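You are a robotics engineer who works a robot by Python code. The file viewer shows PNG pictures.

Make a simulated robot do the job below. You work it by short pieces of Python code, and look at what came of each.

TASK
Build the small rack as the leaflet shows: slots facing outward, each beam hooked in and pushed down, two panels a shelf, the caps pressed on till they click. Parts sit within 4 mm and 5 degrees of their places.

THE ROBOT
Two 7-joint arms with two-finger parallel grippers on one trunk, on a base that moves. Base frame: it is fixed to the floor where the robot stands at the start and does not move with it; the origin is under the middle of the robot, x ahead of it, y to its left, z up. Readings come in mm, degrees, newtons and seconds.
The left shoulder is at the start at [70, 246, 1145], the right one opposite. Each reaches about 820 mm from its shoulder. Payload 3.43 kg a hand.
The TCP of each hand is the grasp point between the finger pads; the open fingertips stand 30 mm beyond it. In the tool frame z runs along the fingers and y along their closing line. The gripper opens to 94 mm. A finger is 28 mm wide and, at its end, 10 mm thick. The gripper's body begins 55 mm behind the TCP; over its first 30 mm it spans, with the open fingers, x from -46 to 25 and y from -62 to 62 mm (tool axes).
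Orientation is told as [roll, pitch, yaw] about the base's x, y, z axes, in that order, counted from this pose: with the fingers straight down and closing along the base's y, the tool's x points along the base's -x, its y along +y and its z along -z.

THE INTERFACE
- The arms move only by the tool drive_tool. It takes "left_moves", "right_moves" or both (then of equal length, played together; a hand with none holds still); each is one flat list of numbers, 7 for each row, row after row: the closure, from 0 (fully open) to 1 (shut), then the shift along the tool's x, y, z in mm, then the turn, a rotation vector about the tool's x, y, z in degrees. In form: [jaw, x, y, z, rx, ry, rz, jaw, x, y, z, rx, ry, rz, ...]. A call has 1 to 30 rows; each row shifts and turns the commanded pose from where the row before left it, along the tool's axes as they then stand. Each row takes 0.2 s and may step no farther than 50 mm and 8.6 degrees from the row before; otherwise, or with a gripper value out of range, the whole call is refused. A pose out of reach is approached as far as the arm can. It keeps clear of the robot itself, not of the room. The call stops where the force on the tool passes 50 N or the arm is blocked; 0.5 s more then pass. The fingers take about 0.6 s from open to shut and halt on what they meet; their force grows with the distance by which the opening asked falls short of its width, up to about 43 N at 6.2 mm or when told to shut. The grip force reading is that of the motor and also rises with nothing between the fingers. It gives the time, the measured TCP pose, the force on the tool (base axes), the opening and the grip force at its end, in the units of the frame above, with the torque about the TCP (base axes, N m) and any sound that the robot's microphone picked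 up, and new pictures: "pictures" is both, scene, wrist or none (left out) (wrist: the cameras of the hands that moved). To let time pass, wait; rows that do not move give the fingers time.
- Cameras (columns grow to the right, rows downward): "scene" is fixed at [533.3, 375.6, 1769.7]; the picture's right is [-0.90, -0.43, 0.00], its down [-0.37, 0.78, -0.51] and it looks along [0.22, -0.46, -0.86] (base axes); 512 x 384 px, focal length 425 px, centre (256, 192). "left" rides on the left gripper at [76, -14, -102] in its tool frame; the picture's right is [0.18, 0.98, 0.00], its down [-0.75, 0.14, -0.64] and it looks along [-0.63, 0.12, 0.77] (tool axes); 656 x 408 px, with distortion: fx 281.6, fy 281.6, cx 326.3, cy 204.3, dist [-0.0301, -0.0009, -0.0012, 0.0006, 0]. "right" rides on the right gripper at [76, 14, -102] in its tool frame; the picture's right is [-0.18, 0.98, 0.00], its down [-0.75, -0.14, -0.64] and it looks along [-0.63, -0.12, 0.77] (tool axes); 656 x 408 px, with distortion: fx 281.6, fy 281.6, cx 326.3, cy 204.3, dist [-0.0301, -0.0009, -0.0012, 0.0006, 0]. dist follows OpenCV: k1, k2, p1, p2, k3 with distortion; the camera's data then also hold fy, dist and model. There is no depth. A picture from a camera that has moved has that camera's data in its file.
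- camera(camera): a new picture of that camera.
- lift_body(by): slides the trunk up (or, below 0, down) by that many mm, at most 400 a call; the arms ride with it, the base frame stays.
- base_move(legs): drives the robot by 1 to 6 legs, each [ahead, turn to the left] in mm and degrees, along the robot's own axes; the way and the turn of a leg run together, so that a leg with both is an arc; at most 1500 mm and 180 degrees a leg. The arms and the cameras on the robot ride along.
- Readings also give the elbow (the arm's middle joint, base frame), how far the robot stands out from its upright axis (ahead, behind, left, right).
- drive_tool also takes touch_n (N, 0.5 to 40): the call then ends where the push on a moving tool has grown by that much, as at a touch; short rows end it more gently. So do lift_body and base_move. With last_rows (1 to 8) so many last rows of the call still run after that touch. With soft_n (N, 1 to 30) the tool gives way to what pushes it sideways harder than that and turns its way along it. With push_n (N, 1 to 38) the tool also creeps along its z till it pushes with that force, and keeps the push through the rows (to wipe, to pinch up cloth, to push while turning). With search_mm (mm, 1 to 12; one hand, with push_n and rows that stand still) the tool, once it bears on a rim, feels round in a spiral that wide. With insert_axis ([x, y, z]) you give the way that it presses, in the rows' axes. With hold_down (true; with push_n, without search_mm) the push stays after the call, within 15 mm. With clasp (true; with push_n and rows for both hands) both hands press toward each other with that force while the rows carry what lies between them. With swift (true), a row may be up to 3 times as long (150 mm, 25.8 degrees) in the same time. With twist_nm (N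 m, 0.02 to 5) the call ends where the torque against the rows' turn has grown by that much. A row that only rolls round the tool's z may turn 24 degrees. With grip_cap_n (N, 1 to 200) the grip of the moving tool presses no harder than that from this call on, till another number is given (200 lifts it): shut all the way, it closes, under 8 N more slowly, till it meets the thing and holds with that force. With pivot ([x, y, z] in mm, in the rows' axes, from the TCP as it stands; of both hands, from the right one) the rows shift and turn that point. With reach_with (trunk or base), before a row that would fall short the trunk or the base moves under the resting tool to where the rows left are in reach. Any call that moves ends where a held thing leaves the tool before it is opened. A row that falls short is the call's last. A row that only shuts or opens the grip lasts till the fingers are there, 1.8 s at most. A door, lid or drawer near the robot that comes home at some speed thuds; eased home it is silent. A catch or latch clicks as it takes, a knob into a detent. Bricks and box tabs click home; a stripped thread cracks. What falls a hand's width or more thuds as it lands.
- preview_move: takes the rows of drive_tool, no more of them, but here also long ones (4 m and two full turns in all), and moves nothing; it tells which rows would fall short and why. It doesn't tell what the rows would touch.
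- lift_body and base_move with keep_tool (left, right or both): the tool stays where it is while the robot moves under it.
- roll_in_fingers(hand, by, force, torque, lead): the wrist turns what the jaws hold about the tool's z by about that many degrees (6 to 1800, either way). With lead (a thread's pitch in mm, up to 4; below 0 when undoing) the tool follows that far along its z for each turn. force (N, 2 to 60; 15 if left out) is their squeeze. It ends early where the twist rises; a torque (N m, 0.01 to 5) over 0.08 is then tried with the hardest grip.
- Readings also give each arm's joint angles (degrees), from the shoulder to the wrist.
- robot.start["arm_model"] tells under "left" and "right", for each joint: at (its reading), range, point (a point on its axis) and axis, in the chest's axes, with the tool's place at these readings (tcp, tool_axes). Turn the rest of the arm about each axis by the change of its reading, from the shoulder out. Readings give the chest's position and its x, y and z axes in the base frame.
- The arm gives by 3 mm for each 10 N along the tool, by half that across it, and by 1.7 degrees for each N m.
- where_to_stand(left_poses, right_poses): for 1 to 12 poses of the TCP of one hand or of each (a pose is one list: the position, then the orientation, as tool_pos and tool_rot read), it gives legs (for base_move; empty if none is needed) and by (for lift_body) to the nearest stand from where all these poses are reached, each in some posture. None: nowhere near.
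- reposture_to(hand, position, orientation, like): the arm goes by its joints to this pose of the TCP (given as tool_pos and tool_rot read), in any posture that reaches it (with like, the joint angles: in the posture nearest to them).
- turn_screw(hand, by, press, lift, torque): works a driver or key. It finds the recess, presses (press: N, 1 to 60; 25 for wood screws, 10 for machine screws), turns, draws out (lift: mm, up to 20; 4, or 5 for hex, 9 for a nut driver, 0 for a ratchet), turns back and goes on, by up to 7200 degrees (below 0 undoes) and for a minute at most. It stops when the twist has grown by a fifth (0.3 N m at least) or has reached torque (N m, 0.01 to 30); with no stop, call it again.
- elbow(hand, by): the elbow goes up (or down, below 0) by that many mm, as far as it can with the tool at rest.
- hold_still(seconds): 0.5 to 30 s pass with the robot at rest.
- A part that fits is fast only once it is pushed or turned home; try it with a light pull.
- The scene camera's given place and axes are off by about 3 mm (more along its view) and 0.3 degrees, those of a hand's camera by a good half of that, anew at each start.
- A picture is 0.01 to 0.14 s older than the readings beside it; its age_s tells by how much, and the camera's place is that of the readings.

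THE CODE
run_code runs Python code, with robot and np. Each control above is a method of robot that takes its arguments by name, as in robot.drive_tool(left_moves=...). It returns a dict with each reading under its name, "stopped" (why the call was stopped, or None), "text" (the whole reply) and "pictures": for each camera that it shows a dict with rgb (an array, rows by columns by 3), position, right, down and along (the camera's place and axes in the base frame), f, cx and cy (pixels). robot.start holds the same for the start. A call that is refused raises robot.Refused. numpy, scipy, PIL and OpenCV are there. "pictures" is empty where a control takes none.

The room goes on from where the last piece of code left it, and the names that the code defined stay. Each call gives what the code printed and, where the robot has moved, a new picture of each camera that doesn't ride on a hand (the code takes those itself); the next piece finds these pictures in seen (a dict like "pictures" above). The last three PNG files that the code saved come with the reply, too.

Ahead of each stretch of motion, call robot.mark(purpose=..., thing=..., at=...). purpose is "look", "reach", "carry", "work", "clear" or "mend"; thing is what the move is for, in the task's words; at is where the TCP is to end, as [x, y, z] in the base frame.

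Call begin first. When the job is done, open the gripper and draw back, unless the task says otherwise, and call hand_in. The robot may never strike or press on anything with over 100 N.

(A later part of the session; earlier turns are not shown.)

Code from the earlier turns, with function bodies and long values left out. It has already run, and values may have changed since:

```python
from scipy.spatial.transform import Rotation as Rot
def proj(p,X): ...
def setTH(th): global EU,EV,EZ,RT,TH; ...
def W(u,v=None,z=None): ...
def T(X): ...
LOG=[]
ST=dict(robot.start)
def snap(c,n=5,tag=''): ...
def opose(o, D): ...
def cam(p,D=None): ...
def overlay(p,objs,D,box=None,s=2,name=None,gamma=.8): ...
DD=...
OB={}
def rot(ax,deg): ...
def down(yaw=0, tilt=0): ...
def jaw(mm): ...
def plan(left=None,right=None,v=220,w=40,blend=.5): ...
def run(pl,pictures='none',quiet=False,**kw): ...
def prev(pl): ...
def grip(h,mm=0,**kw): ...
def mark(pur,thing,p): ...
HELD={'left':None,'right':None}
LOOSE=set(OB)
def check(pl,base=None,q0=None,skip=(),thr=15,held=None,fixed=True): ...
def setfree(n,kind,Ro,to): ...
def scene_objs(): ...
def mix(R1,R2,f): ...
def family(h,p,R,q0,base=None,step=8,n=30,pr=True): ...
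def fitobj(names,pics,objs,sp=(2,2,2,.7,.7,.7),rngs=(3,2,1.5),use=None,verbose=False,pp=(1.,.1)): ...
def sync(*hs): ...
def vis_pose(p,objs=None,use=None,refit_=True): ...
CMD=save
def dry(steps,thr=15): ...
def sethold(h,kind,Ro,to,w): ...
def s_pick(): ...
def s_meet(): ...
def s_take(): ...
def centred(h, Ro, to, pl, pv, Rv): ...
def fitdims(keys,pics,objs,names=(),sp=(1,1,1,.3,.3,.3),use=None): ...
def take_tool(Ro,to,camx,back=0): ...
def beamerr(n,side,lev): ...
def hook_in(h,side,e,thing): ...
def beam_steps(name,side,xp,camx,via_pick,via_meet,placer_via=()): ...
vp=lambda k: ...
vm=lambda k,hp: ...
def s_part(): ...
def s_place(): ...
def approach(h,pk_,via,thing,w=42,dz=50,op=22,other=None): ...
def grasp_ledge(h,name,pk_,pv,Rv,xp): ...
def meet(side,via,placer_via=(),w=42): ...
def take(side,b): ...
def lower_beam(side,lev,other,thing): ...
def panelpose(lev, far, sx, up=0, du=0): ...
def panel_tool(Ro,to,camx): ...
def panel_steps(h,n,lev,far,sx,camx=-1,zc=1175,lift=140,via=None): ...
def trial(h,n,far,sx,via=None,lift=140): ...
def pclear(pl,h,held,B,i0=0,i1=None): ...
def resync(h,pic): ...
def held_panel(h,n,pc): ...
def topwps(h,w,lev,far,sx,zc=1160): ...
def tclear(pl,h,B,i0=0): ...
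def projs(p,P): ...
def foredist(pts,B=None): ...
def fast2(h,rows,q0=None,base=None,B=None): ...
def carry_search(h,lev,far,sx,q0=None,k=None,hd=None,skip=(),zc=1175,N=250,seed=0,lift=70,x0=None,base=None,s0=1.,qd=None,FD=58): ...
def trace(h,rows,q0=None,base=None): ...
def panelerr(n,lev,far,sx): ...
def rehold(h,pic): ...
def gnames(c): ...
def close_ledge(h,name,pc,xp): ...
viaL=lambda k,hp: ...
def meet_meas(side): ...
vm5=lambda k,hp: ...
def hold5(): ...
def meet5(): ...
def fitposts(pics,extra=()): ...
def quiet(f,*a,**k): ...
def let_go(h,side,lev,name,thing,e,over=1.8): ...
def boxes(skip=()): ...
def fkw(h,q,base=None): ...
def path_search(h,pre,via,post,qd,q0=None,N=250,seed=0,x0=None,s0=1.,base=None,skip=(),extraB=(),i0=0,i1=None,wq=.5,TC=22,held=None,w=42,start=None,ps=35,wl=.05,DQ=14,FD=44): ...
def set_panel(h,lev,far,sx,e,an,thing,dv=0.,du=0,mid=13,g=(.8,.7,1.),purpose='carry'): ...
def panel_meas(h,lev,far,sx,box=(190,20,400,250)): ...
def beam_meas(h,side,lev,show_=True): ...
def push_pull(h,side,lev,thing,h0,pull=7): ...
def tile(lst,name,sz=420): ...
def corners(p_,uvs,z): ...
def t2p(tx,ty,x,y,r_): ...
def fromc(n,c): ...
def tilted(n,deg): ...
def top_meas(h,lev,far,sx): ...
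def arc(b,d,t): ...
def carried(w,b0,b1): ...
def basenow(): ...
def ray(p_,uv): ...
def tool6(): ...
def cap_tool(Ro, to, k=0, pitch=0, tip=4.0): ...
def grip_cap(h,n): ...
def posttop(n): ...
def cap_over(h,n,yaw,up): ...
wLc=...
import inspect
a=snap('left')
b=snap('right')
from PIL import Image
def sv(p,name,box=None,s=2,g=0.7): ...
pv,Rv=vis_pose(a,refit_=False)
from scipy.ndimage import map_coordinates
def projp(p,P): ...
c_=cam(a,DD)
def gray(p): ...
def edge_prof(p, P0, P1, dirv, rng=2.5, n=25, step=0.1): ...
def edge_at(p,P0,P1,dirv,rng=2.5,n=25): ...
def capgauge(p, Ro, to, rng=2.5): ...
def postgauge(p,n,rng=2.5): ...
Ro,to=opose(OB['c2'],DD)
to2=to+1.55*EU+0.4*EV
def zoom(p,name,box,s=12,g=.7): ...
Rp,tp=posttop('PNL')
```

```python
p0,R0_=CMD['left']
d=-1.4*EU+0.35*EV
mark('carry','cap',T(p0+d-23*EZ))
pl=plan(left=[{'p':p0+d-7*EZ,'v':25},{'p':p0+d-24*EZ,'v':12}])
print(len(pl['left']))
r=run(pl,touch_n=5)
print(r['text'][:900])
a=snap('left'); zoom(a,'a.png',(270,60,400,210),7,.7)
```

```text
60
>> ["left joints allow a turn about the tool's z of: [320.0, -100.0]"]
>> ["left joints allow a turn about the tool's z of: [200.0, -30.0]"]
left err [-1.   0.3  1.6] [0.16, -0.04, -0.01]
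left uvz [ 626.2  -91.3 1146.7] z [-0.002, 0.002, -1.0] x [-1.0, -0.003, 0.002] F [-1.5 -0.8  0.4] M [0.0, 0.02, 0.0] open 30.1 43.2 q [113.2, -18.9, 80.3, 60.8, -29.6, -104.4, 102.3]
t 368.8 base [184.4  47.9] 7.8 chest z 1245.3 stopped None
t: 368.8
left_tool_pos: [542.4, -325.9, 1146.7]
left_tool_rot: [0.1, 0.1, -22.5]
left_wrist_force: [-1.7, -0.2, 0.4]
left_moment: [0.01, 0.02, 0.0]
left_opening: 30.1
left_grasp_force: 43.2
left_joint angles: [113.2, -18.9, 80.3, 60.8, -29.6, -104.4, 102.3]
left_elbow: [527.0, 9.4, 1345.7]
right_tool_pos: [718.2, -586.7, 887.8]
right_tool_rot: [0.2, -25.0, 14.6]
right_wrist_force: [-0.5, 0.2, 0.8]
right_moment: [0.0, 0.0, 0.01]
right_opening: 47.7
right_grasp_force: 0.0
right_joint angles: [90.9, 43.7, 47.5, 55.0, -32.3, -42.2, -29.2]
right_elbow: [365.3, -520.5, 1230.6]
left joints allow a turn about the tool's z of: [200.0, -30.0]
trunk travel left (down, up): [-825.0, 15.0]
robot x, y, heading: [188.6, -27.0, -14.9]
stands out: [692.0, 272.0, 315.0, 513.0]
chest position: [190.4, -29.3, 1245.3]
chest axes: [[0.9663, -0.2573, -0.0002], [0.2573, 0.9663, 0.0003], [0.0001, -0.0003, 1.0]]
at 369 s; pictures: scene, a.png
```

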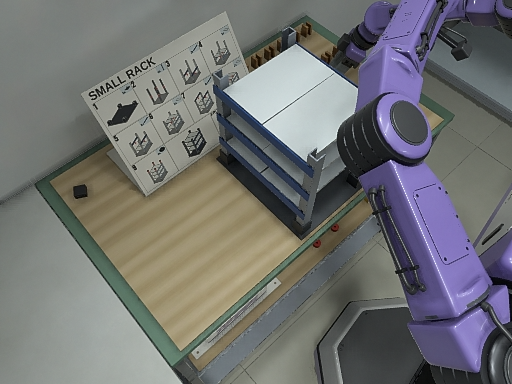

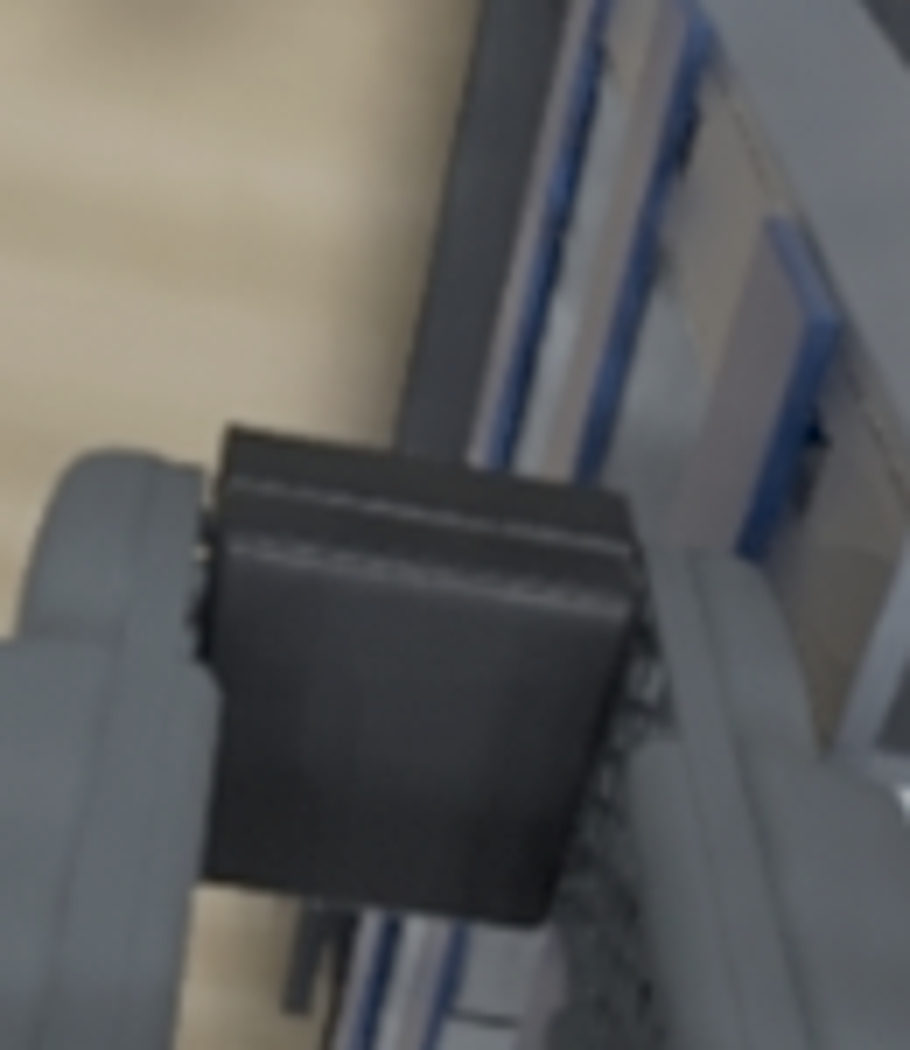

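```python
hv=np.array([615.4-1.4,157.1+.35,1169.1])
print('cmd',np.round(T(CMD['left'][0]),1),np.round(T(CMD['right'][0]),1))
b=snap('right')
fitobj([],[b],scene_objs(),pp=(1,.1),rngs=(4,2.5,1.5)); fitobj(['c4'],[b],[OB['c4']],sp=(1,1,1,1,1,1.5),pp=(.1,.02),rngs=(2,1.5))
Ro4,to4=opose(OB['c4'],DD); print('c4',np.round(T(to4),1),np.round(T(Ro4[:,0]),3)); capgauge(b,Ro4,to4)
pvb,Rvb=vis_pose(b,refit_=False); print('vis',np.round(T(pvb),1))
k4=cap_tool(Ro4,to4,0,25,3); print(k4)
wl=[{'p':np.array([625,-90,1172.]),'v':120},{'p':np.array([620,-40,1190.])},{'p':np.array([615,120,1186.])},{'p':hv,'R':wLc[-1]['R'],'v':100}]
pl=plan(left=wl); check(pl,thr=25); prev(pl)
s_=snap('scene'); overlay(s_,scene_objs(),DD,box=(190,10,420,250),s=4,name='s.png')
```

```text
cmd [ 627.2  -91.7 1145.1] [ 890.6 -264.3  888.7]
247 right [-0.43, 0.54, -1.02, -0.01, 0.02, -0.11]
c4.u 916.86(0.21), c4.v -244.71(0.18), c4.a 37.84(0.54)
247 right [-0.02, 0.0, -0.03, -0.0, 0.0, 0.0]
c4 [ 916.9 -244.7  810.3] [0.8 0.6 0. ]
 near bottom L [(0.3, 3.9)] R [(0.25, 4.1)]
 near top [(-1.95, 0.8), (-0.45, -1.0)]
 far top L [(-0.25, -7.0)] R [(-0.1, -5.6)]
 side +y [(0.6, 3.0)]  side -y [(-0.45, -2.9)]
 top +y [(0.3, 6.8)]  top -y [(-0.6, -10.2)]
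 X [-0.8 -0.6  0. ] Y [ 0.6 -0.8  0. ]
vis [ 889.7 -262.7  887.4]
{'p': array([ 908.2, -251.4,  845.2]), 'R': array([[-0.9, -0.3,  0.4],
       [-0.2,  1. ,  0.1],
       [-0.4,  0. , -0.9]])}
rows 11 ik err 0.0 joint margin {'left': [4, 2, 0]} end q {'left': [119, 29, 78, 104, -32, -104, 97]}
  near: left tip-PNR 9.2@1; left held-PNL 12.1@10; left tip-PNL 14.4@10; left held-PNR 16.2@1; left finger-PNR 17.8@0
11 rows: every row is in reach
at 369 s; pictures: scene, s.png
```

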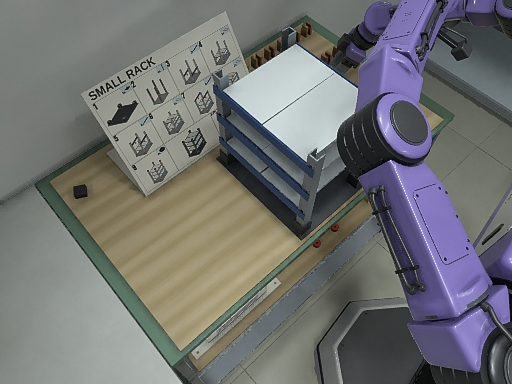

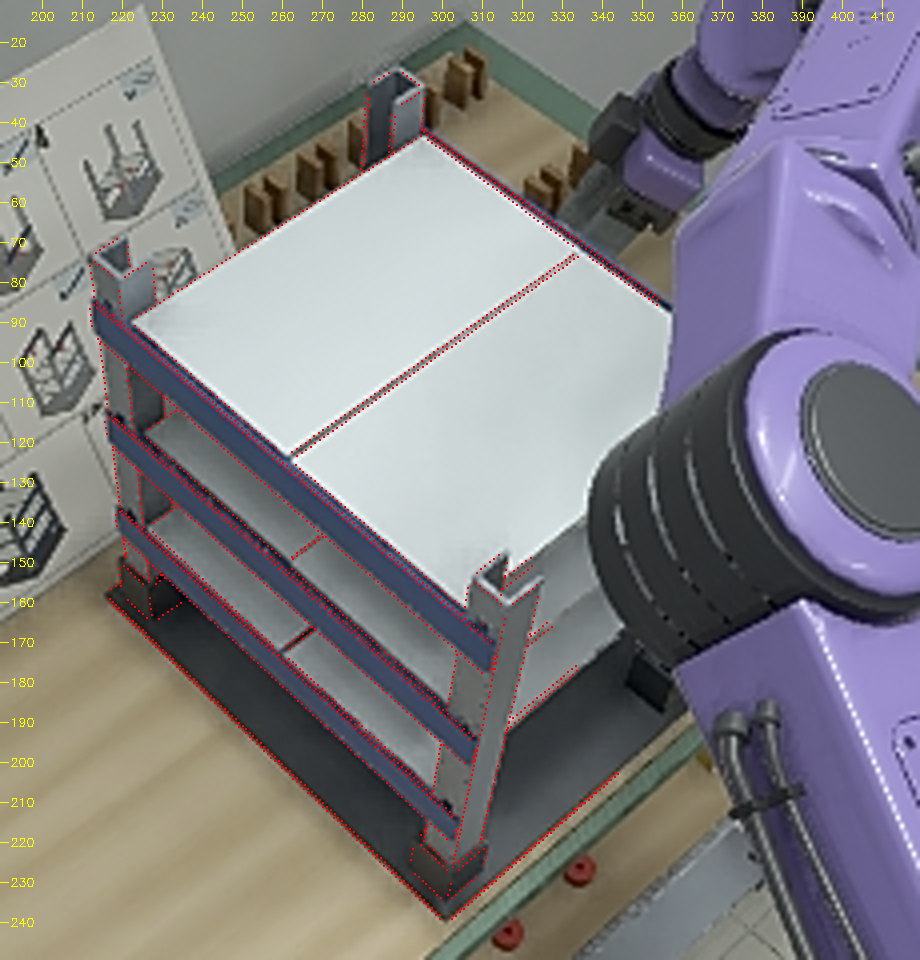

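```python
wl=[{'p':np.array([625,-93,1176.]),'v':120},{'p':np.array([620,-40,1192.])},{'p':np.array([615,120,1188.])},{'p':hv,'R':wLc[-1]['R'],'v':100}]
pl=plan(left=wl); assert len(pl['left'])<15
mark('mend','cap',hv)
r=run(pl)
a=snap('left'); fitobj([],[a],scene_objs(),pp=(1,.1),rngs=(4,2.5,1.5))
pv,Rv=vis_pose(a,refit_=False); print('vis',np.round(T(pv),1))
HELD['left']['t']=np.array([1.0,0.15,32.2])
Rc_=Rv@HELD['left']['R']; tc=pv+Rv@HELD['left']['t']; print(np.round(T(tc),2)); capgauge(a,Rc_,tc); postgauge(a,'PNL')
zoom(a,'a2.png',(295,105,370,140),14,.8)
```

```text
>> ["left joints allow a turn about the tool's z of: [310.0, -140.0]"]
left err [-1.2 -0.5  4.7] [0.06, 0.06, -0.11]
left uvz [ 612.8  156.9 1173.8] z [-0.003, -0.0, -1.0] x [-1.0, -0.002, 0.003] F [-1.   0.7 -1.1] M [-0.01, -0.0, -0.03] open 30.1 42.6 q [117.3, 29.3, 79.7, 104.2, -32.2, -106.6, 98.6]
t 371.4 base [184.4  47.9] 7.8 chest z 1245.5 stopped None
249 left [1.62, 1.44, 0.5, -0.08, -0.04, 0.03]
vis [ 612.9  157.5 1173. ]
[ 611.8  157.7 1140.8]
 near bottom L [(-0.0, 7.0), (2.1, 2.8)] R [(0.05, 2.0), (2.0, 5.8)]
 near top [(-2.1, 1.8), (-1.2, -1.2), (-0.55, -1.6)]
 far top L [(0.15, -14.6)] R [(0.1, -44.1)]
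 side +y [(0.15, 4.8)]  side -y [(-0.15, -17.1)]
 top +y [(-2.3, 3.2), (0.1, 1.4)]  top -y [(-1.7, -1.3), (-0.35, -0.9)]
 X [-1. -0.  0.] Y [ 0. -1.  0.]
PNL [ 613.7  157.  1125. ]  X [-1. -0.  0.] Y [ 0. -1.  0.]
 near top L [(-0.05, 5.6)] R [(-2.2, 1.6), (0.05, 5.4)]
 side +y [(0.55, 5.0)]  side -y [(-1.4, -3.7), (-0.6, -3.6)]
 low +y [(0.5, 3.5)]  low -y [(-0.75, -3.2)]
at 371 s; pictures: scene, a2.png
```

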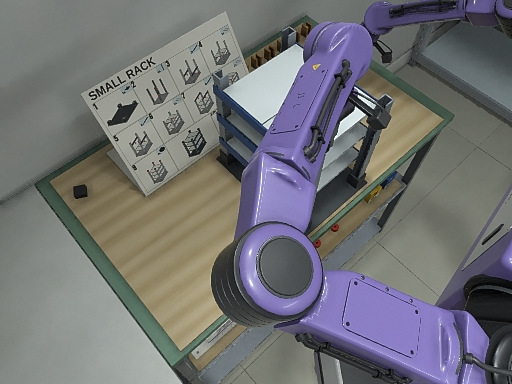

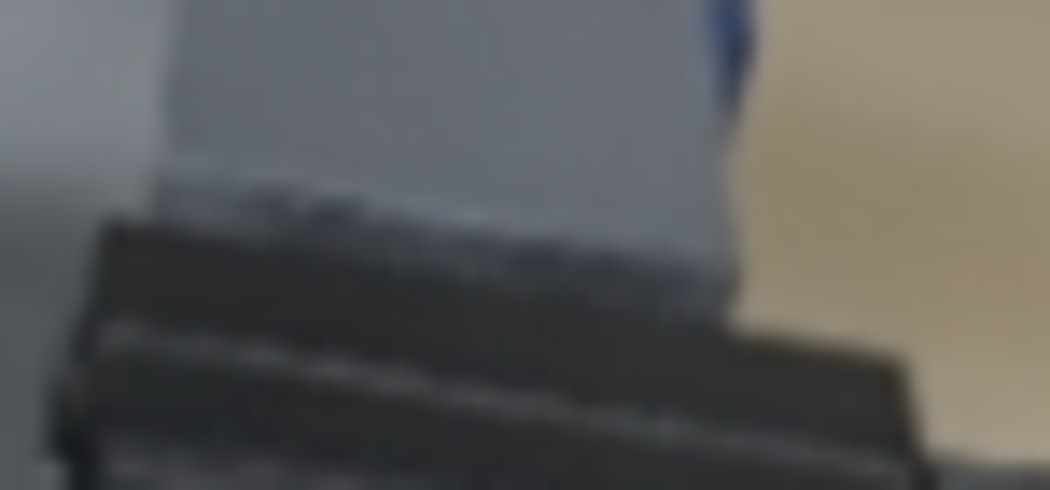

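```python
def relplan(h,ds,vs):
    c=T(CMD[h][0]); pl=plan(**{h:[{'p':c+np.array(d,float),'v':v} for d,v in zip(ds,vs)]})
    rows=np.array(pl[h] if not isinstance(pl[h][0],(dict,tuple)) else 0)
    assert len(pl[h])<=16, len(pl[h])
    return pl
pl=relplan('left',[(1.1,-.45,-10),(1.1,-.45,-27)],[25,12]); print(len(pl['left']))
mark('carry','cap',T(pv)+np.array([1.1,-.45,-25]))
r=run(pl,touch_n=5)
print([l for l in r['text'].split('\n') if not l.startswith(('left_','right_','chest','robot','stands','trunk'))])
a=snap('left'); zoom(a,'a.png',(270,60,400,210),7,.7)
```

```text
12
>> ["left joints allow a turn about the tool's z of: [310.0, -140.0]", 'heard: snap', "stopped in row 11 (left hand): the force on the tool changed by as much as was asked; the commanded pose now lies on the row's line, as far along as the tool got"]
left err [-0.8  0.6  8.7] [-0.14, -0.14, -0.01]
left uvz [ 614.3  157.6 1150.8] z [0.0, -0.003, -1.0] x [-1.0, -0.003, -0.0] F [-0.9 -0.7  0.9] M [-0.08, 0.0, -0.04] open 30.1 43.0 q [114.6, 29.9, 79.3, 105.5, -36.2, -104.3, 98.1]
t 374.2 base [184.4  47.9] 7.8 chest z 1245.0 stopped stopped in row 11 (left hand): the force on the tool changed by as much as was asked; the commanded pose now lies on the row's line, as far along as the tool got
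['t: 374.2', "left joints allow a turn about the tool's z of: [310.0, -140.0]", 'heard: snap', "stopped in row 11 (left hand): the force on the tool changed by as much as was asked; the commanded pose now lies on the row's line, as far along as the tool got"]
at 374 s; pictures: scene, a.png
```

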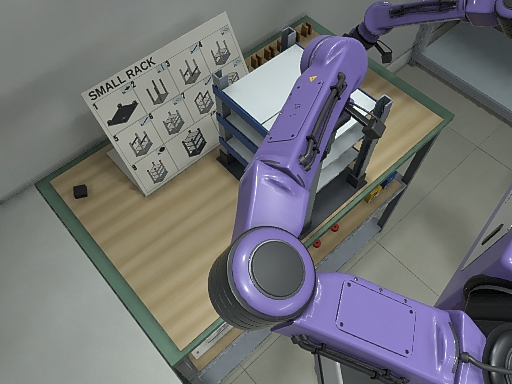

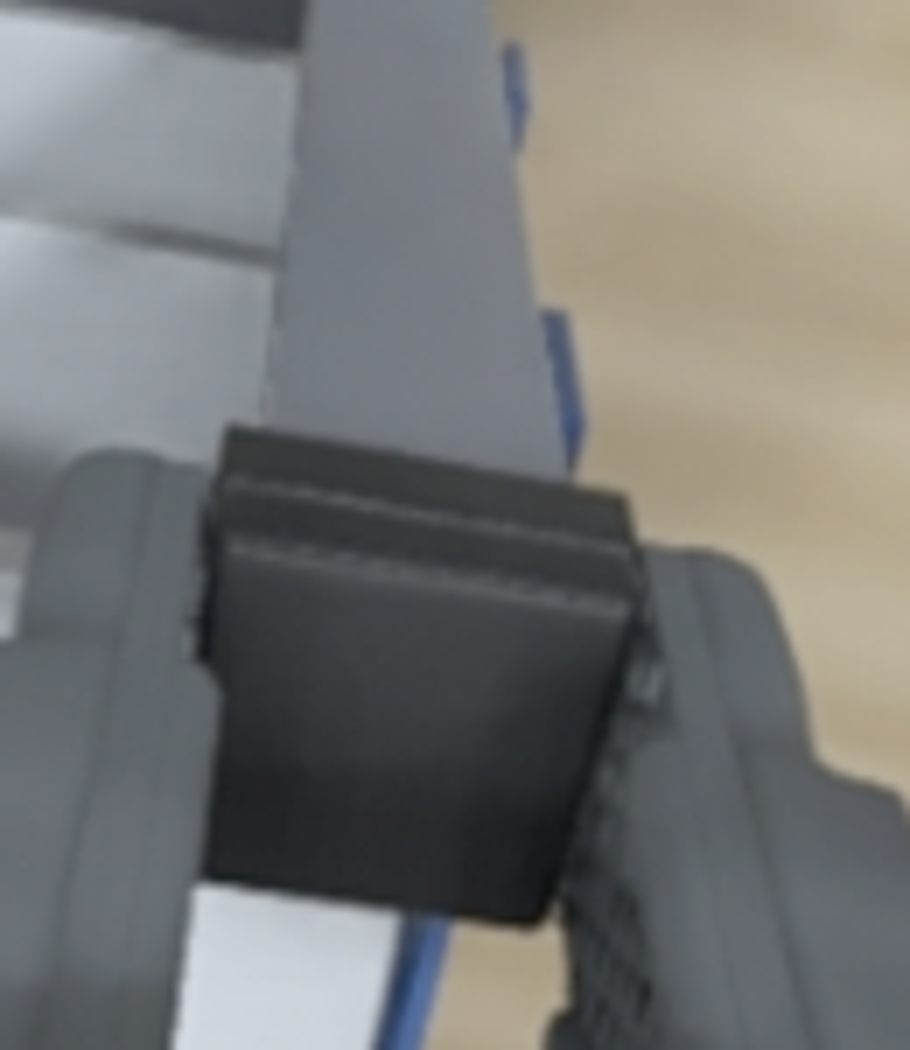

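```python
def heard(r): return [l for l in r['text'].split('\n') if l.startswith(('heard','stopped','felt'))]
def capz(h):
    p=snap(h); fitobj([],[p],scene_objs(),pp=(1,.1),rngs=(4,2.5,1.5)); pv,Rv=vis_pose(p,refit_=False); print('cap bottom',np.round(T(pv+Rv@HELD[h]['t']),2)); return p
a=capz('left'); sync('left')
mark('work','cap',T(CMD['left'][0])+np.array([0,0,-2]))
r=run(relplan('left',[(0,0,-10)],[10]),touch_n=16); print(heard(r)); a=capz('left')
```

```text
251 left [0.48, -0.45, -0.07, 0.11, -0.06, -0.1]
cap bottom [ 613.4  157.4 1118.7]
>> ["left joints allow a turn about the tool's z of: [310.0, -140.0]", "stopped in row 8 (left hand): the force on the tool changed by as much as was asked; the commanded pose now lies on the row's line, as far along as the tool got"]
left err [-0.7  0.4 10.1] [0.1, -0.1, 0.0]
left uvz [ 613.6  157.9 1150.9] z [0.002, -0.002, -1.0] x [-1.0, -0.003, -0.002] F [0.6 1.  2.9] M [-0.0, 0.09, 0.02] open 30.1 42.8 q [115.1, 29.6, 78.8, 105.4, -36.1, -103.8, 97.8]
t 376.2 base [184.5  47.9] 7.8 chest z 1244.9 stopped stopped in row 8 (left hand): the force on the tool changed by as much as was asked; the commanded pose now lies on the row's line, as far along as the tool got
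["stopped in row 8 (left hand): the force on the tool changed by as much as was asked; the commanded pose now lies on the row's line, as far along as the tool got"]
252 left [0.51, -0.07, -0.02, 0.05, -0.06, -0.06]
cap bottom [ 613.1  157.1 1118.4]
at 376 s; pictures: scene
```

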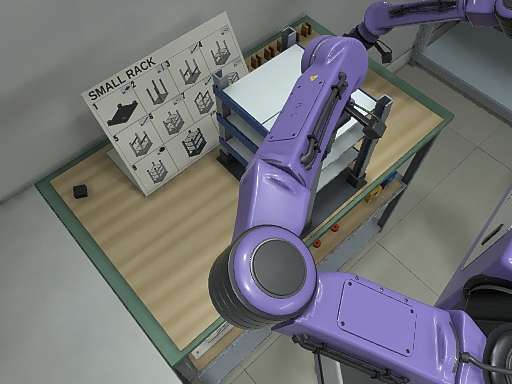

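```python
def zprof(p,Ro,to):
    c=cam(p,DD);k=max(range(4),key=lambda k:(Ro@Rot.from_rotvec([0,0,k*np.pi/2]).as_matrix())[:,0]@(c['position']-to));R=Ro@Rot.from_rotvec([0,0,k*np.pi/2]).as_matrix();X,Y,Z=R.T
    zs=np.arange(-3,22,.5);im=np.asarray(p['rgb'],float).mean(2);out=[]
    for z in zs:
        P=to+X*15+Z*z+np.linspace(-11,11,30)[:,None]*Y;uv=np.asarray(proj(c,P)).reshape(-1,2);out.append(map_coordinates(im,[uv[:,1],uv[:,0]],order=3).mean())
    print(' '.join(f'{z:g}:{o:.0f}' for z,o in zip(zs,out)))
zprof(b,Ro4,to4)
pv,Rv=vis_pose(a,refit_=False); zprof(a,Rv@HELD['left']['R'],pv+Rv@HELD['left']['t']); capgauge(a,Rv@HELD['left']['R'],pv+Rv@HELD['left']['t'])
s_=snap('scene',8); zoom(s_,'s.png',(280,120,350,190),12,.8)
print([ (e.get('t'),e.get('sound')) for e in LOG[-3:]] if isinstance(LOG[-1],dict) else LOG[-3:])
```

```text
-3:72 -2.5:70 -2:70 -1.5:69 -1:69 -0.5:63 0:48 0.5:28 1:13 1.5:9 2:10 2.5:11 3:12 3.5:12 4:12 4.5:12 5:13 5.5:13 6:13 6.5:14 7:14 7.5:15 8:17 8.5:16 9:14 9.5:15 10:17 10.5:18 11:17 11.5:17 12:17 12.5:18 13:18 13.5:18 14:18 14.5:19 15:20 15.5:22 16:26 16.5:33 17:40 17.5:41 18:37 18.5:32 19:30 19.5:30 20:31 20.5:31 21:31 21.5:31
-3:84 -2.5:84 -2:84 -1.5:84 -1:82 -0.5:79 0:72 0.5:62 1:51 1.5:41 2:35 2.5:33 3:32 3.5:33 4:33 4.5:33 5:32 5.5:32 6:32 6.5:31 7:31 7.5:30 8:31 8.5:33 9:39 9.5:45 10:48 10.5:46 11:40 11.5:34 12:31 12.5:30 13:30 13.5:30 14:29 14.5:29 15:28 15.5:28 16:29 16.5:31 17:35 17.5:40 18:46 18.5:49 19:52 19.5:55 20:53 20.5:49 21:44 21.5:41
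 near bottom L [(-0.0, 7.7)] R [(0.1, 7.0)]
 near top [(-2.1, 2.1), (-1.2, -1.3), (-0.55, -1.9)]
 far top L [(0.15, -11.1)] R [(0.1, -36.9)]
 side +y [(0.3, 14.9)]  side -y [(-0.15, -15.5)]
 top +y [(-2.3, 3.0), (0.1, 1.5)]  top -y [(-1.7, -1.2), (-0.3, -0.8)]
 X [-1. -0. -0.] Y [ 0. -1.  0.]
[(371.4, None), (374.2, None), (376.2, None)]
at 376 s; pictures: s.png
```

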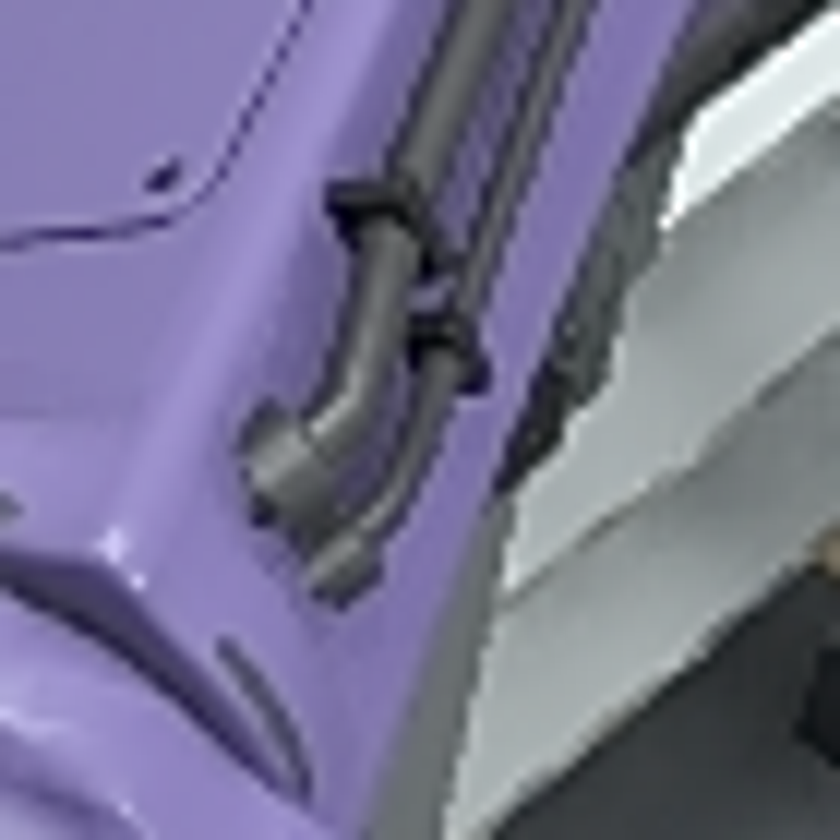

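```python
print([k for k in LOG[-2].keys()])
for e in LOG:
    tx=e.get('text','')
    hs=[l for l in tx.split('\n') if 'heard' in l] if tx else ([e['heard']] if e.get('heard') else [])
    if hs: print(e.get('t'),hs)
sync('left')
mark('work','cap',T(CMD['left'][0])+np.array([0,0,1]))
r=run(relplan('left',[(0,0,5)],[6]),touch_n=6); print(heard(r)); a=capz('left')
```

```text
['stopped', 'text', 't', 'left_tool_pos', 'left_tool_rot', 'left_wrist_force', 'left_moment', 'left_opening', 'left_grasp_force', 'left_joint angles', 'left_elbow', 'right_tool_pos', 'right_tool_rot', 'right_wrist_force', 'right_moment', 'right_opening', 'right_grasp_force', 'right_joint angles', 'right_elbow', "left joints allow a turn about the tool's z of", 'trunk travel left (down, up)', 'robot x, y, heading', 'stands out', 'chest position', 'chest axes', 'heard', 'stopped in row 11 (left hand)']
374.2 ['heard: snap']
>> ["left joints allow a turn about the tool's z of: [310.0, -140.0]", "stopped in row 6 (left hand): the force on the tool changed by as much as was asked; the commanded pose now lies on the row's line, as far along as the tool got"]
left err [-0.  -0.2 -5.5] [0.0, 0.0, 0.0]
left uvz [ 613.6  157.7 1150.4] z [0.002, -0.002, -1.0] x [-1.0, -0.003, -0.002] F [ 0.1  0.  -0.2] M [0.01, 0.01, -0.01] open 30.1 42.8 q [115.4, 29.8, 78.6, 105.7, -36.1, -103.5, 97.7]
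t 377.9 base [184.4  47.9] 7.8 chest z 1245.2 stopped stopped in row 6 (left hand): the force on the tool changed by as much as was asked; the commanded pose now lies on the row's line, as far along as the tool got
["stopped in row 6 (left hand): the force on the tool changed by as much as was asked; the commanded pose now lies on the row's line, as far along as the tool got"]
254 left [1.38, -0.38, -0.16, 0.09, -0.08, -0.04]
cap bottom [ 612.5  157.2 1118.8]
at 378 s; pictures: scene
```

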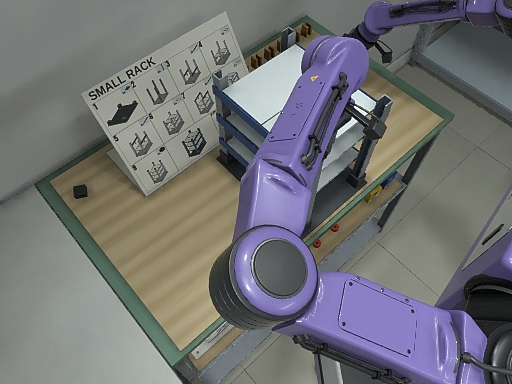

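```python
pv,Rv=vis_pose(a,refit_=False); setfree('c2','cap',Rv@HELD['left']['R'],pv+Rv@HELD['left']['t']); sync('left','right')
print([o['name'] for o in scene_objs()],LOOSE)
b=snap('right'); fitobj([],[b],scene_objs(),pp=(1,.1),rngs=(4,2.5,1.5)); fitobj(['c4'],[b],[OB['c4']],sp=(1,1,1,1,1,1.5),pp=(.1,.02),rngs=(2,1.5))
Ro4,to4=opose(OB['c4'],DD);pvb,Rvb=vis_pose(b,refit_=False);k4=cap_tool(Ro4,to4,0,25,3.5);off=T(CMD['right'][0])-T(pvb);print('off',off,k4['p'])
```

```text
['B', 'L0', 'L1b', 'L2b', 'PFL', 'PFR', 'PNL', 'PNR', 'R0', 'R1b', 'R2b', 'S0f', 'S0n', 'S1f', 'S1n', 'S2f', 'S2n', 'c1', 'c3', 'c4'] {'c1', 'PNL', 'PFR', 'R2b', 'L1b', 'S1n', 'S0n', 'R1b', 'c4', 'S0f', 'c3', 'B', 'L0', 'L2b', 'PNR', 'S2n', 'S2f', 'PFL', 'R0', 'S1f'}
255 right [0.1, 0.28, -0.47, -0.13, -0.03, 0.01]
c4.u 917.01(0.21), c4.v -244.60(0.18), c4.a 37.82(0.54)
255 right [-0.0, -0.0, -0.01, -0.0, 0.0, -0.0]
off [-0.8 -1.4  0.4] [ 908.3 -251.3  845.7]
at 378 s; pictures: none, as the robot has not moved
```

```python
cL=T(CMD['left'][0]); RL=CMD['left'][1]
print(np.round(T(down(0,30)[:,2]),2),np.round(T(down(0,30)[:,0]),2),np.round(T(down(0,0)[:,0]),2))
Rw=rot(EV,-30)@RL if True else None
print(np.round(T(Rw[:,2]),2))
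HELD_bak=dict(HELD); HELD.pop('left',None); LOOSE.add('c2')
wl=[{'p':cL+[0,0,2],'j':jaw(48),'v':5},{'p':cL+[0,0,34],'v':110},{'p':np.array([600,240,1215.]),'R':mix(RL,Rw,.3)},{'p':np.array([580,400,1220.]),'R':Rw}]
wr=[{'p':k4['p']+off-T(k4['R'][:,2])*18,'R':k4['R'],'v':60},{'p':k4['p']+off,'v':30}]
pl=plan(left=wl,right=wr); check(pl,thr=15); prev(pl)
print(type(pl['left'][0]), [np.round(np.array(x,float),1).tolist() if not isinstance(x,(dict,tuple)) else (np.round(T(x[0]),0).tolist(),round(x[2],2)) for x in pl['left'][:6]])
```

```text
[ 0.5  0.  -0.9] [-0.9 -0.  -0.5] [-1.  0.  0.]
[ 0.5 -0.2 -0.9]
Traceback (most recent call last):
  File "code218", line 8, in <module>
    pl=plan(left=wl,right=wr); check(pl,thr=15); prev(pl)
                               ~~~~~^^^^^^^^^^^
KeyError: 'left'
at 378 s; pictures: none, as the robot has not moved
```

```python
HELD['left']=None; Rw=down(0,30)
wl=[{'p':cL+[0,0,2],'j':jaw(48),'v':5},{'p':cL+[0,0,34],'v':110},{'p':np.array([600,240,1215.]),'R':mix(RL,Rw,.3)},{'p':np.array([580,400,1220.]),'R':Rw}]
pl=plan(left=wl,right=wr); check(pl,thr=15); prev(pl)
def showpl(pl):
    for h in pl:
        x=pl[h][0]
        print(h,type(x),len(pl[h]))
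        for x in pl[h]: 
            print('  ',[np.round(T(y),1).tolist() if np.shape(y)==(3,) else (round(float(y),2) if np.shape(y)==() else '') for y in (x.values() if isinstance(x,dict) else x)])
showpl(pl)
```

```text
rows 12 ik err 0.0 joint margin {'left': [12, 4, 11], 'right': [36, 4, 11]} end q {'left': [122, 85, 85, 132, -57, -102, 72], 'right': [79, 35, 54, 38, -26, -45, -36]}
  near: left tip-c2 -6.9@0; left tip-PNL -0.8@1; right tip-table 2.7@11; left finger-c2 7.8@0; right tip-c4 8.6@11; right tip-blocks 11.6@11; right finger-c4 12.8@11
12 rows: every row is in reach
left <class 'tuple'> 12
   [[613.6, 157.7, 1150.6], '', 0.95]
   [[613.6, 157.7, 1151.2], '', 0.8]
   [[613.6, 157.7, 1155.8], '', 0.62]
   [[613.3, 159.4, 1167.9], '', 0.51]
   [[610.9, 173.9, 1185.1], '', 0.49]
   [[606.1, 203.4, 1200.9], '', 0.49]
   [[600.0, 243.4, 1211.1], '', 0.49]
   [[594.4, 284.6, 1216.2], '', 0.49]
   [[589.2, 326.5, 1217.7], '', 0.49]
   [[584.2, 366.0, 1218.9], '', 0.49]
   [[581.1, 391.0, 1219.7], '', 0.49]
   [[580.0, 400.0, 1220.0], '', 0.49]
right <class 'tuple'> 12
   [[889.5, -263.8, 886.7], '', 0.49]
   [[891.3, -262.9, 883.1], '', 0.49]
   [[894.1, -261.4, 877.5], '', 0.49]
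   [[897.0, -259.8, 871.5], '', 0.49]
   [[899.7, -258.3, 865.8], '', 0.49]
   [[901.8, -257.1, 861.2], '', 0.49]
   [[903.2, -256.1, 857.7], '', 0.49]
   [[904.3, -255.2, 854.6], '', 0.49]
   [[905.5, -254.3, 851.5], '', 0.49]
   [[906.6, -253.5, 848.6], '', 0.49]
   [[907.2, -252.9, 846.7], '', 0.49]
   [[907.5, -252.8, 846.1], '', 0.49]
at 378 s; pictures: scene
```

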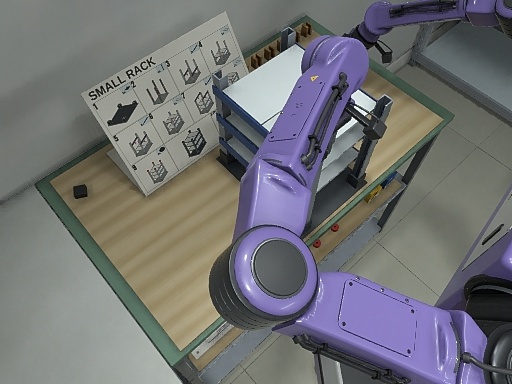

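```python
mark('clear','cap',(620,390,1225))
grip('left',46)
cL=T(CMD['left'][0])
wl=[{'p':cL+[0,0,36],'v':120},{'p':np.array([612,240,1218.]),'R':mix(RL,Rw,.3)},{'p':np.array([620,390,1225.]),'R':Rw}]
pl=plan(left=wl,right=wr); check(pl,thr=12)
assert len(pl['left'])<15 and abs(T(pl['right'][-1][0])[2]-846)<1
mark('reach','cap',wr[-1]['p'])
r=run(pl)
b=snap('right'); zoom(b,'b.png',(250,80,420,230),6,.6)
```

```text
left grip 46.0 0.0 F [-0.4  0.3  0.8] stopped None
rows 10 ik err 0.0 joint margin {'left': [20, 4, 9], 'right': [36, 4, 9]} end q {'left': [119, 77, 86, 124, -60, -100, 72], 'right': [79, 35, 54, 38, -26, -45, -36]}
  near: right tip-table 2.7@9; left tip-c2 7.2@1; right tip-c4 8.6@9; left tip-PNL 10.8@0; right tip-blocks 11.6@9
>> ["left joints allow a turn about the tool's z of: [240.0, -100.0]", "right joints allow a turn about the tool's z of: [230.0, -140.0]"]
left err [-0.4  0.9  1. ] [0.43, 0.3, -0.25]
left uvz [ 619.6  390.9 1226. ] z [0.495, 0.004, -0.869] x [-0.869, 0.008, -0.495] F [ 0.5 -0.5 -0.5] M [0.02, -0.01, 0.03] open 46.0 0.0 q [121.0, 76.4, 83.7, 124.0, -59.2, -99.8, 70.9]
t 380.6 base [184.4  47.9] 7.8 chest z 1245.1 stopped None
right err [ 0.7  0.3 -0.4] [-0.07, -0.06, 0.14]
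right uvz [ 908.2 -252.5  845.7] z [0.334, 0.259, -0.906] x [-0.714, -0.558, -0.423] F [-0.7 -0.5 -0.7] M [-0.01, 0.05, 0.01] open 47.7 0.0 q [79.4, 34.9, 53.6, 37.7, -25.8, -45.1, -36.3]
t 380.6 base [184.4  47.9] 7.8 chest z 1245.1 stopped None
at 381 s; pictures: scene, b.png
```

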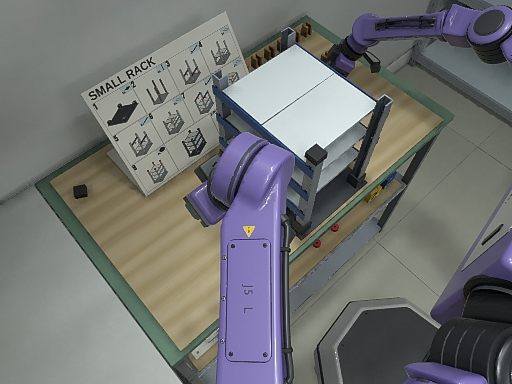

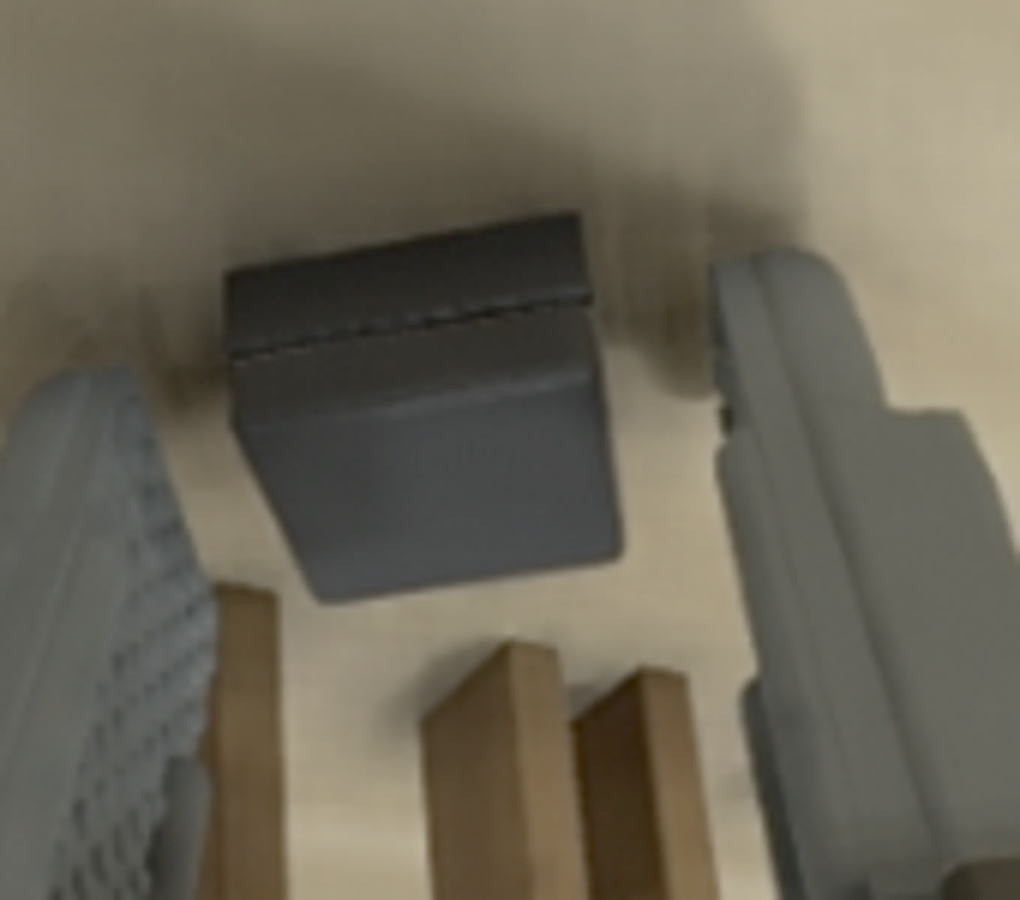

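```python
grip_cap('right','c4')
b=snap('right'); fitobj([],[b],scene_objs(),pp=(1,.1),rngs=(4,2.5,1.5)); pvb,Rvb=vis_pose(b,refit_=False)
Rc_=Rvb@HELD['right']['R']; tc=pvb+Rvb@HELD['right']['t']; print(np.round(T(tc),2)); capgauge(b,Rc_,tc); zprof(b,Rc_,tc); zoom(b,'b.png',(270,90,390,200),8,.6)
for yaw in (0,90,-90):
    w=cap_over('right','PNR',yaw,13); print(yaw,np.round(w['p'],1),np.round(T(w['R'][:,2]),2))
    family('right',W(w['p']),w['R'],np.array(ST['right_joint angles']))
```

```text
257 right [1.59, 1.12, -0.58, -0.13, 0.02, 0.08]
c4.u 916.65(0.22), c4.v -245.77(0.19), c4.a 38.13(0.55)
257 right [0.01, 0.01, -0.02, 0.0, 0.0, 0.0]
cap in tool before [5.09, -0.39, 37.78]
right grip 29.5 42.5 F [-0.2  0.3 -0.4] stopped None
[5.09, 0.02, 37.78]
258 right [-0.6, -0.79, -0.86, -0.08, 0.01, -0.03]
[ 916.4 -246.9  809.1]
 near bottom L [(-0.1, 0.8), (2.35, 0.3)] R [(-0.05, 0.7), (2.35, 0.2)]
 near top [(-2.25, 0.1), (-0.9, -0.2), (0.9, -0.1)]
 far top L [(-1.35, -5.4)] R [(-1.2, -7.2)]
 side +y [(0.65, 0.5)]  side -y [(-0.15, -1.1)]
 top +y [(0.35, 0.9), (1.8, 0.3)]  top -y [(-1.05, -0.7), (0.3, -0.4), (1.2, -0.2), (1.65, -0.2)]
 X [-0.8 -0.6  0. ] Y [ 0.6 -0.8  0. ]
-3:36 -2.5:35 -2:33 -1.5:32 -1:31 -0.5:30 0:27 0.5:17 1:8 1.5:7 2:8 2.5:8 3:8 3.5:9 4:9 4.5:10 5:10 5.5:10 6:11 6.5:11 7:12 7.5:12 8:14 8.5:16 9:14 9.5:10 10:13 10.5:16 11:15 11.5:15 12:15 12.5:15 13:15 13.5:15 14:15 14.5:15 15:16 15.5:18 16:19 16.5:20 17:24 17.5:24 18:22 18.5:21 19:21 19.5:21 20:21 20.5:22 21:22 21.5:22
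0 [ 600.7  -43.1 1174. ] [ 0.4 -0.  -0.9]
[170  30  37 137 -49 -60  98] e0.0 elbow [ 375. -306. 1497.]
[163  37  42 137 -53 -69 104] e0.0 elbow [ 401. -330. 1473.]
[156  42  49 137 -55 -78 109] e0.0 elbow [ 425. -349. 1446.]
[147  47  57 137 -56 -86 114] e0.0 elbow [ 446. -362. 1417.]
[138  50  66 137 -57 -94 118] e0.0 elbow [ 464. -371. 1389.]
[ 128   53   75  137  -57 -102  121] e0.0 elbow [ 479. -376. 1361.]
[ 118   54   84  137  -56 -109  125] e0.0 elbow [ 491. -377. 1335.]
[ 108   54   94  137  -55 -117  129] e0.0 elbow [ 502. -376. 1308.]
[  99   53  103  137  -54 -125  133] e0.0 elbow [ 511. -372. 1281.]
[  90   51  111  137  -52 -133  137] e0.0 elbow [ 519. -366. 1255.]
[  82   49  119  137  -48 -143  143] e0.0 elbow [ 525. -357. 1229.]
[  75   46  125  137  -43 -153  150] e0.0 elbow [ 529. -348. 1206.]
[  71   44  129  137  -37 -163  158] e0.0 elbow [ 531. -340. 1189.]
90 [ 612.1  -54.6 1174.1] [ 0.   0.4 -0.9]
[169  39  20 126  -8 -57 -40] e0.0 elbow [ 384. -351. 1466.]
[165  46  25 126 -17 -60 -31] e0.0 elbow [ 396. -375. 1440.]
[159  53  33 126 -24 -65 -23] e0.0 elbow [ 408. -395. 1411.]
[152  59  41 126 -29 -71 -16] e0.0 elbow [ 419. -408. 1383.]
[143  63  51 126 -32 -76 -11] e0.0 elbow [ 429. -417. 1357.]
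[134  65  61 126 -35 -80  -6] e0.0 elbow [ 437. -422. 1335.]
[124  67  72 126 -37 -84  -3] e0.0 elbow [ 443. -424. 1315.]
[114  68  83 126 -38 -88   1] e0.0 elbow [ 449. -425. 1296.]
[103  68  94 126 -39 -92   4] e0.0 elbow [ 455. -424. 1278.]
[ 93  67 105 126 -40 -97   7] e0.0 elbow [ 460. -422. 1260.]
[  83   66  116  126  -41 -101   10] e0.0 elbow [ 466. -419. 1240.]
[  73   63  127  126  -41 -107   14] e0.0 elbow [ 472. -413. 1219.]
[  64   60  137  126  -41 -114   19] e0.0 elbow [ 478. -403. 1194.]
[  57   55  145  126  -40 -122   25] e0.0 elbow [ 484. -389. 1166.]
-90 [ 612.1  -31.7 1174.1] [ 0.  -0.4 -0.9]
[170 -17  23 109  12 -82 151] e0.0 elbow [ 351.  -84. 1511.]
[166  -9  27 109   4 -84 159] e0.0 elbow [ 375. -118. 1515.]
[162  -1  32 109  -3 -88 168] e0.0 elbow [ 400. -152. 1512.]
at 381 s; pictures: scene, b.png
```

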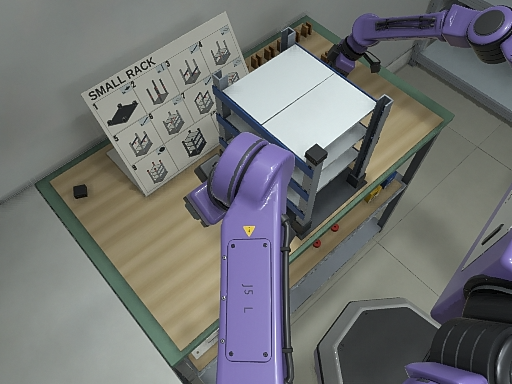

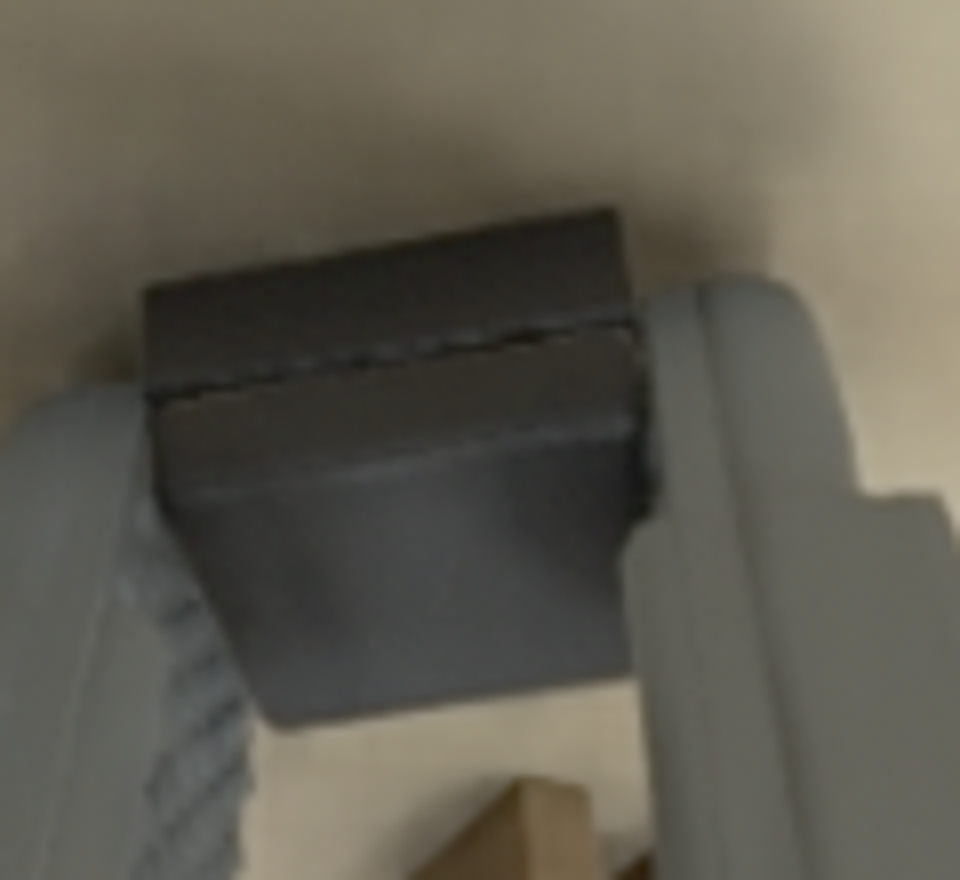

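```python
sync('right'); cR=T(CMD['right'][0]); RR=CMD['right'][1]
hvR=cap_over('right','PNR',90,10)
wr=[{'p':cR+[-6,-4,60],'v':150},{'p':np.array([800,-250,1060.]),'R':mix(RR,hvR['R'],.35)},{'p':np.array([660,-150,1200.]),'R':mix(RR,hvR['R'],.85)},{'p':hvR['p']+[0,-8,22],'R':hvR['R']},{'p':hvR['p'],'R':hvR['R'],'v':70}]
pl=plan(right=wr); check(pl,thr=25); prev(pl)
```

```text
rows 18 ik err 0.0 joint margin {'right': [18, 4, 16]} end q {'right': [147, 61, 47, 126, -32, -73, -13]}
  near: right held-table 5.1@0; right tip-table 8.3@0; right held-PNR 10.2@17; right tip-PNR 13.5@17; right tip-blocks 18.0@0; right finger-blocks 19.4@0; right held-blocks 22.4@0
18 rows: every row is in reach
at 381 s; pictures: scene
```

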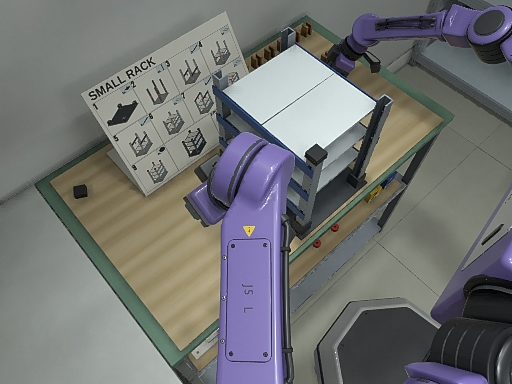

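```python
mark('carry','cap',hvR['p'])
r=run(pl)
def hovermeas(h,n,box=(270,70,390,200)):
    p=snap(h,8); fitobj([],[p],scene_objs(),pp=(1,.1),rngs=(4,2.5,1.5),verbose=False); pv,Rv=vis_pose(p,refit_=False)
    Rc_=Rv@HELD[h]['R']; tc=pv+Rv@HELD[h]['t']; print('cap',np.round(T(tc),2),'axis',np.round(T(Rc_[:,2]),3),np.round(T(Rc_[:,0]),3)); capgauge(p,Rc_,tc); postgauge(p,n)
    setfree('ch','cap',Rc_,tc); overlay(p,scene_objs()+[OB['ch']],DD,box=box,s=8,name='o.png',gamma=.6); zoom(p,'z.png',box,8,.6); return p,pv,Rv
b,pvb,Rvb=hovermeas('right','PNR')
```

```text
>> ["right joints allow a turn about the tool's z of: [210.0, -170.0]"]
right err [-0.7  0.4  1.1] [0.25, 0.04, -0.07]
right uvz [ 611.4  -54.2 1172.2] z [0.005, 0.427, -0.904] x [0.003, -0.904, -0.427] F [ 0.7 -0.3 -0.3] M [-0.02, 0.0, 0.0] open 29.5 43.0 q [145.6, 61.5, 48.2, 125.4, -31.6, -73.7, -12.2]
t 385.3 base [184.4  47.9] 7.8 chest z 1244.8 stopped None
259 right [-1.17, -0.82, 1.45, -0.06, -0.04, -0.18]
cap [ 611.7  -43.6 1136.9] axis [-0. -0.  1.] [0. 1. 0.]
 near bottom L [(-0.2, 9.2)] R [(-0.1, 22.6)]
 near top [(-1.3, -0.7)]
 far top L [(-1.55, 1.0), (0.3, -0.3)] R [(-1.2, -49.0)]
 side +y [(0.9, 79.5)]  side -y [(-0.25, -33.2)]
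 top +y [(-0.45, -0.7), (0.6, 1.2)]  top -y [(-0.6, -0.6), (0.2, -0.3), (2.0, -0.2)]
 X [-0. -1. -0.] Y [ 1. -0.  0.]
PNR [ 612.3  -43.2 1124.7]  X [ 0. -1.  0.] Y [1. 0. 0.]
 near top L [(-2.85, -5.2), (0.4, 2.7)] R [(-2.7, -14.7)]
 side +y [(0.25, 12.7)]  side -y [(-0.7, 14.3), (0.15, -10.1)]
 low +y [(-0.2, 4.5)]  low -y [(-1.1, 4.5), (-0.0, -10.1)]
at 385 s; pictures: scene, o.png, z.png
```

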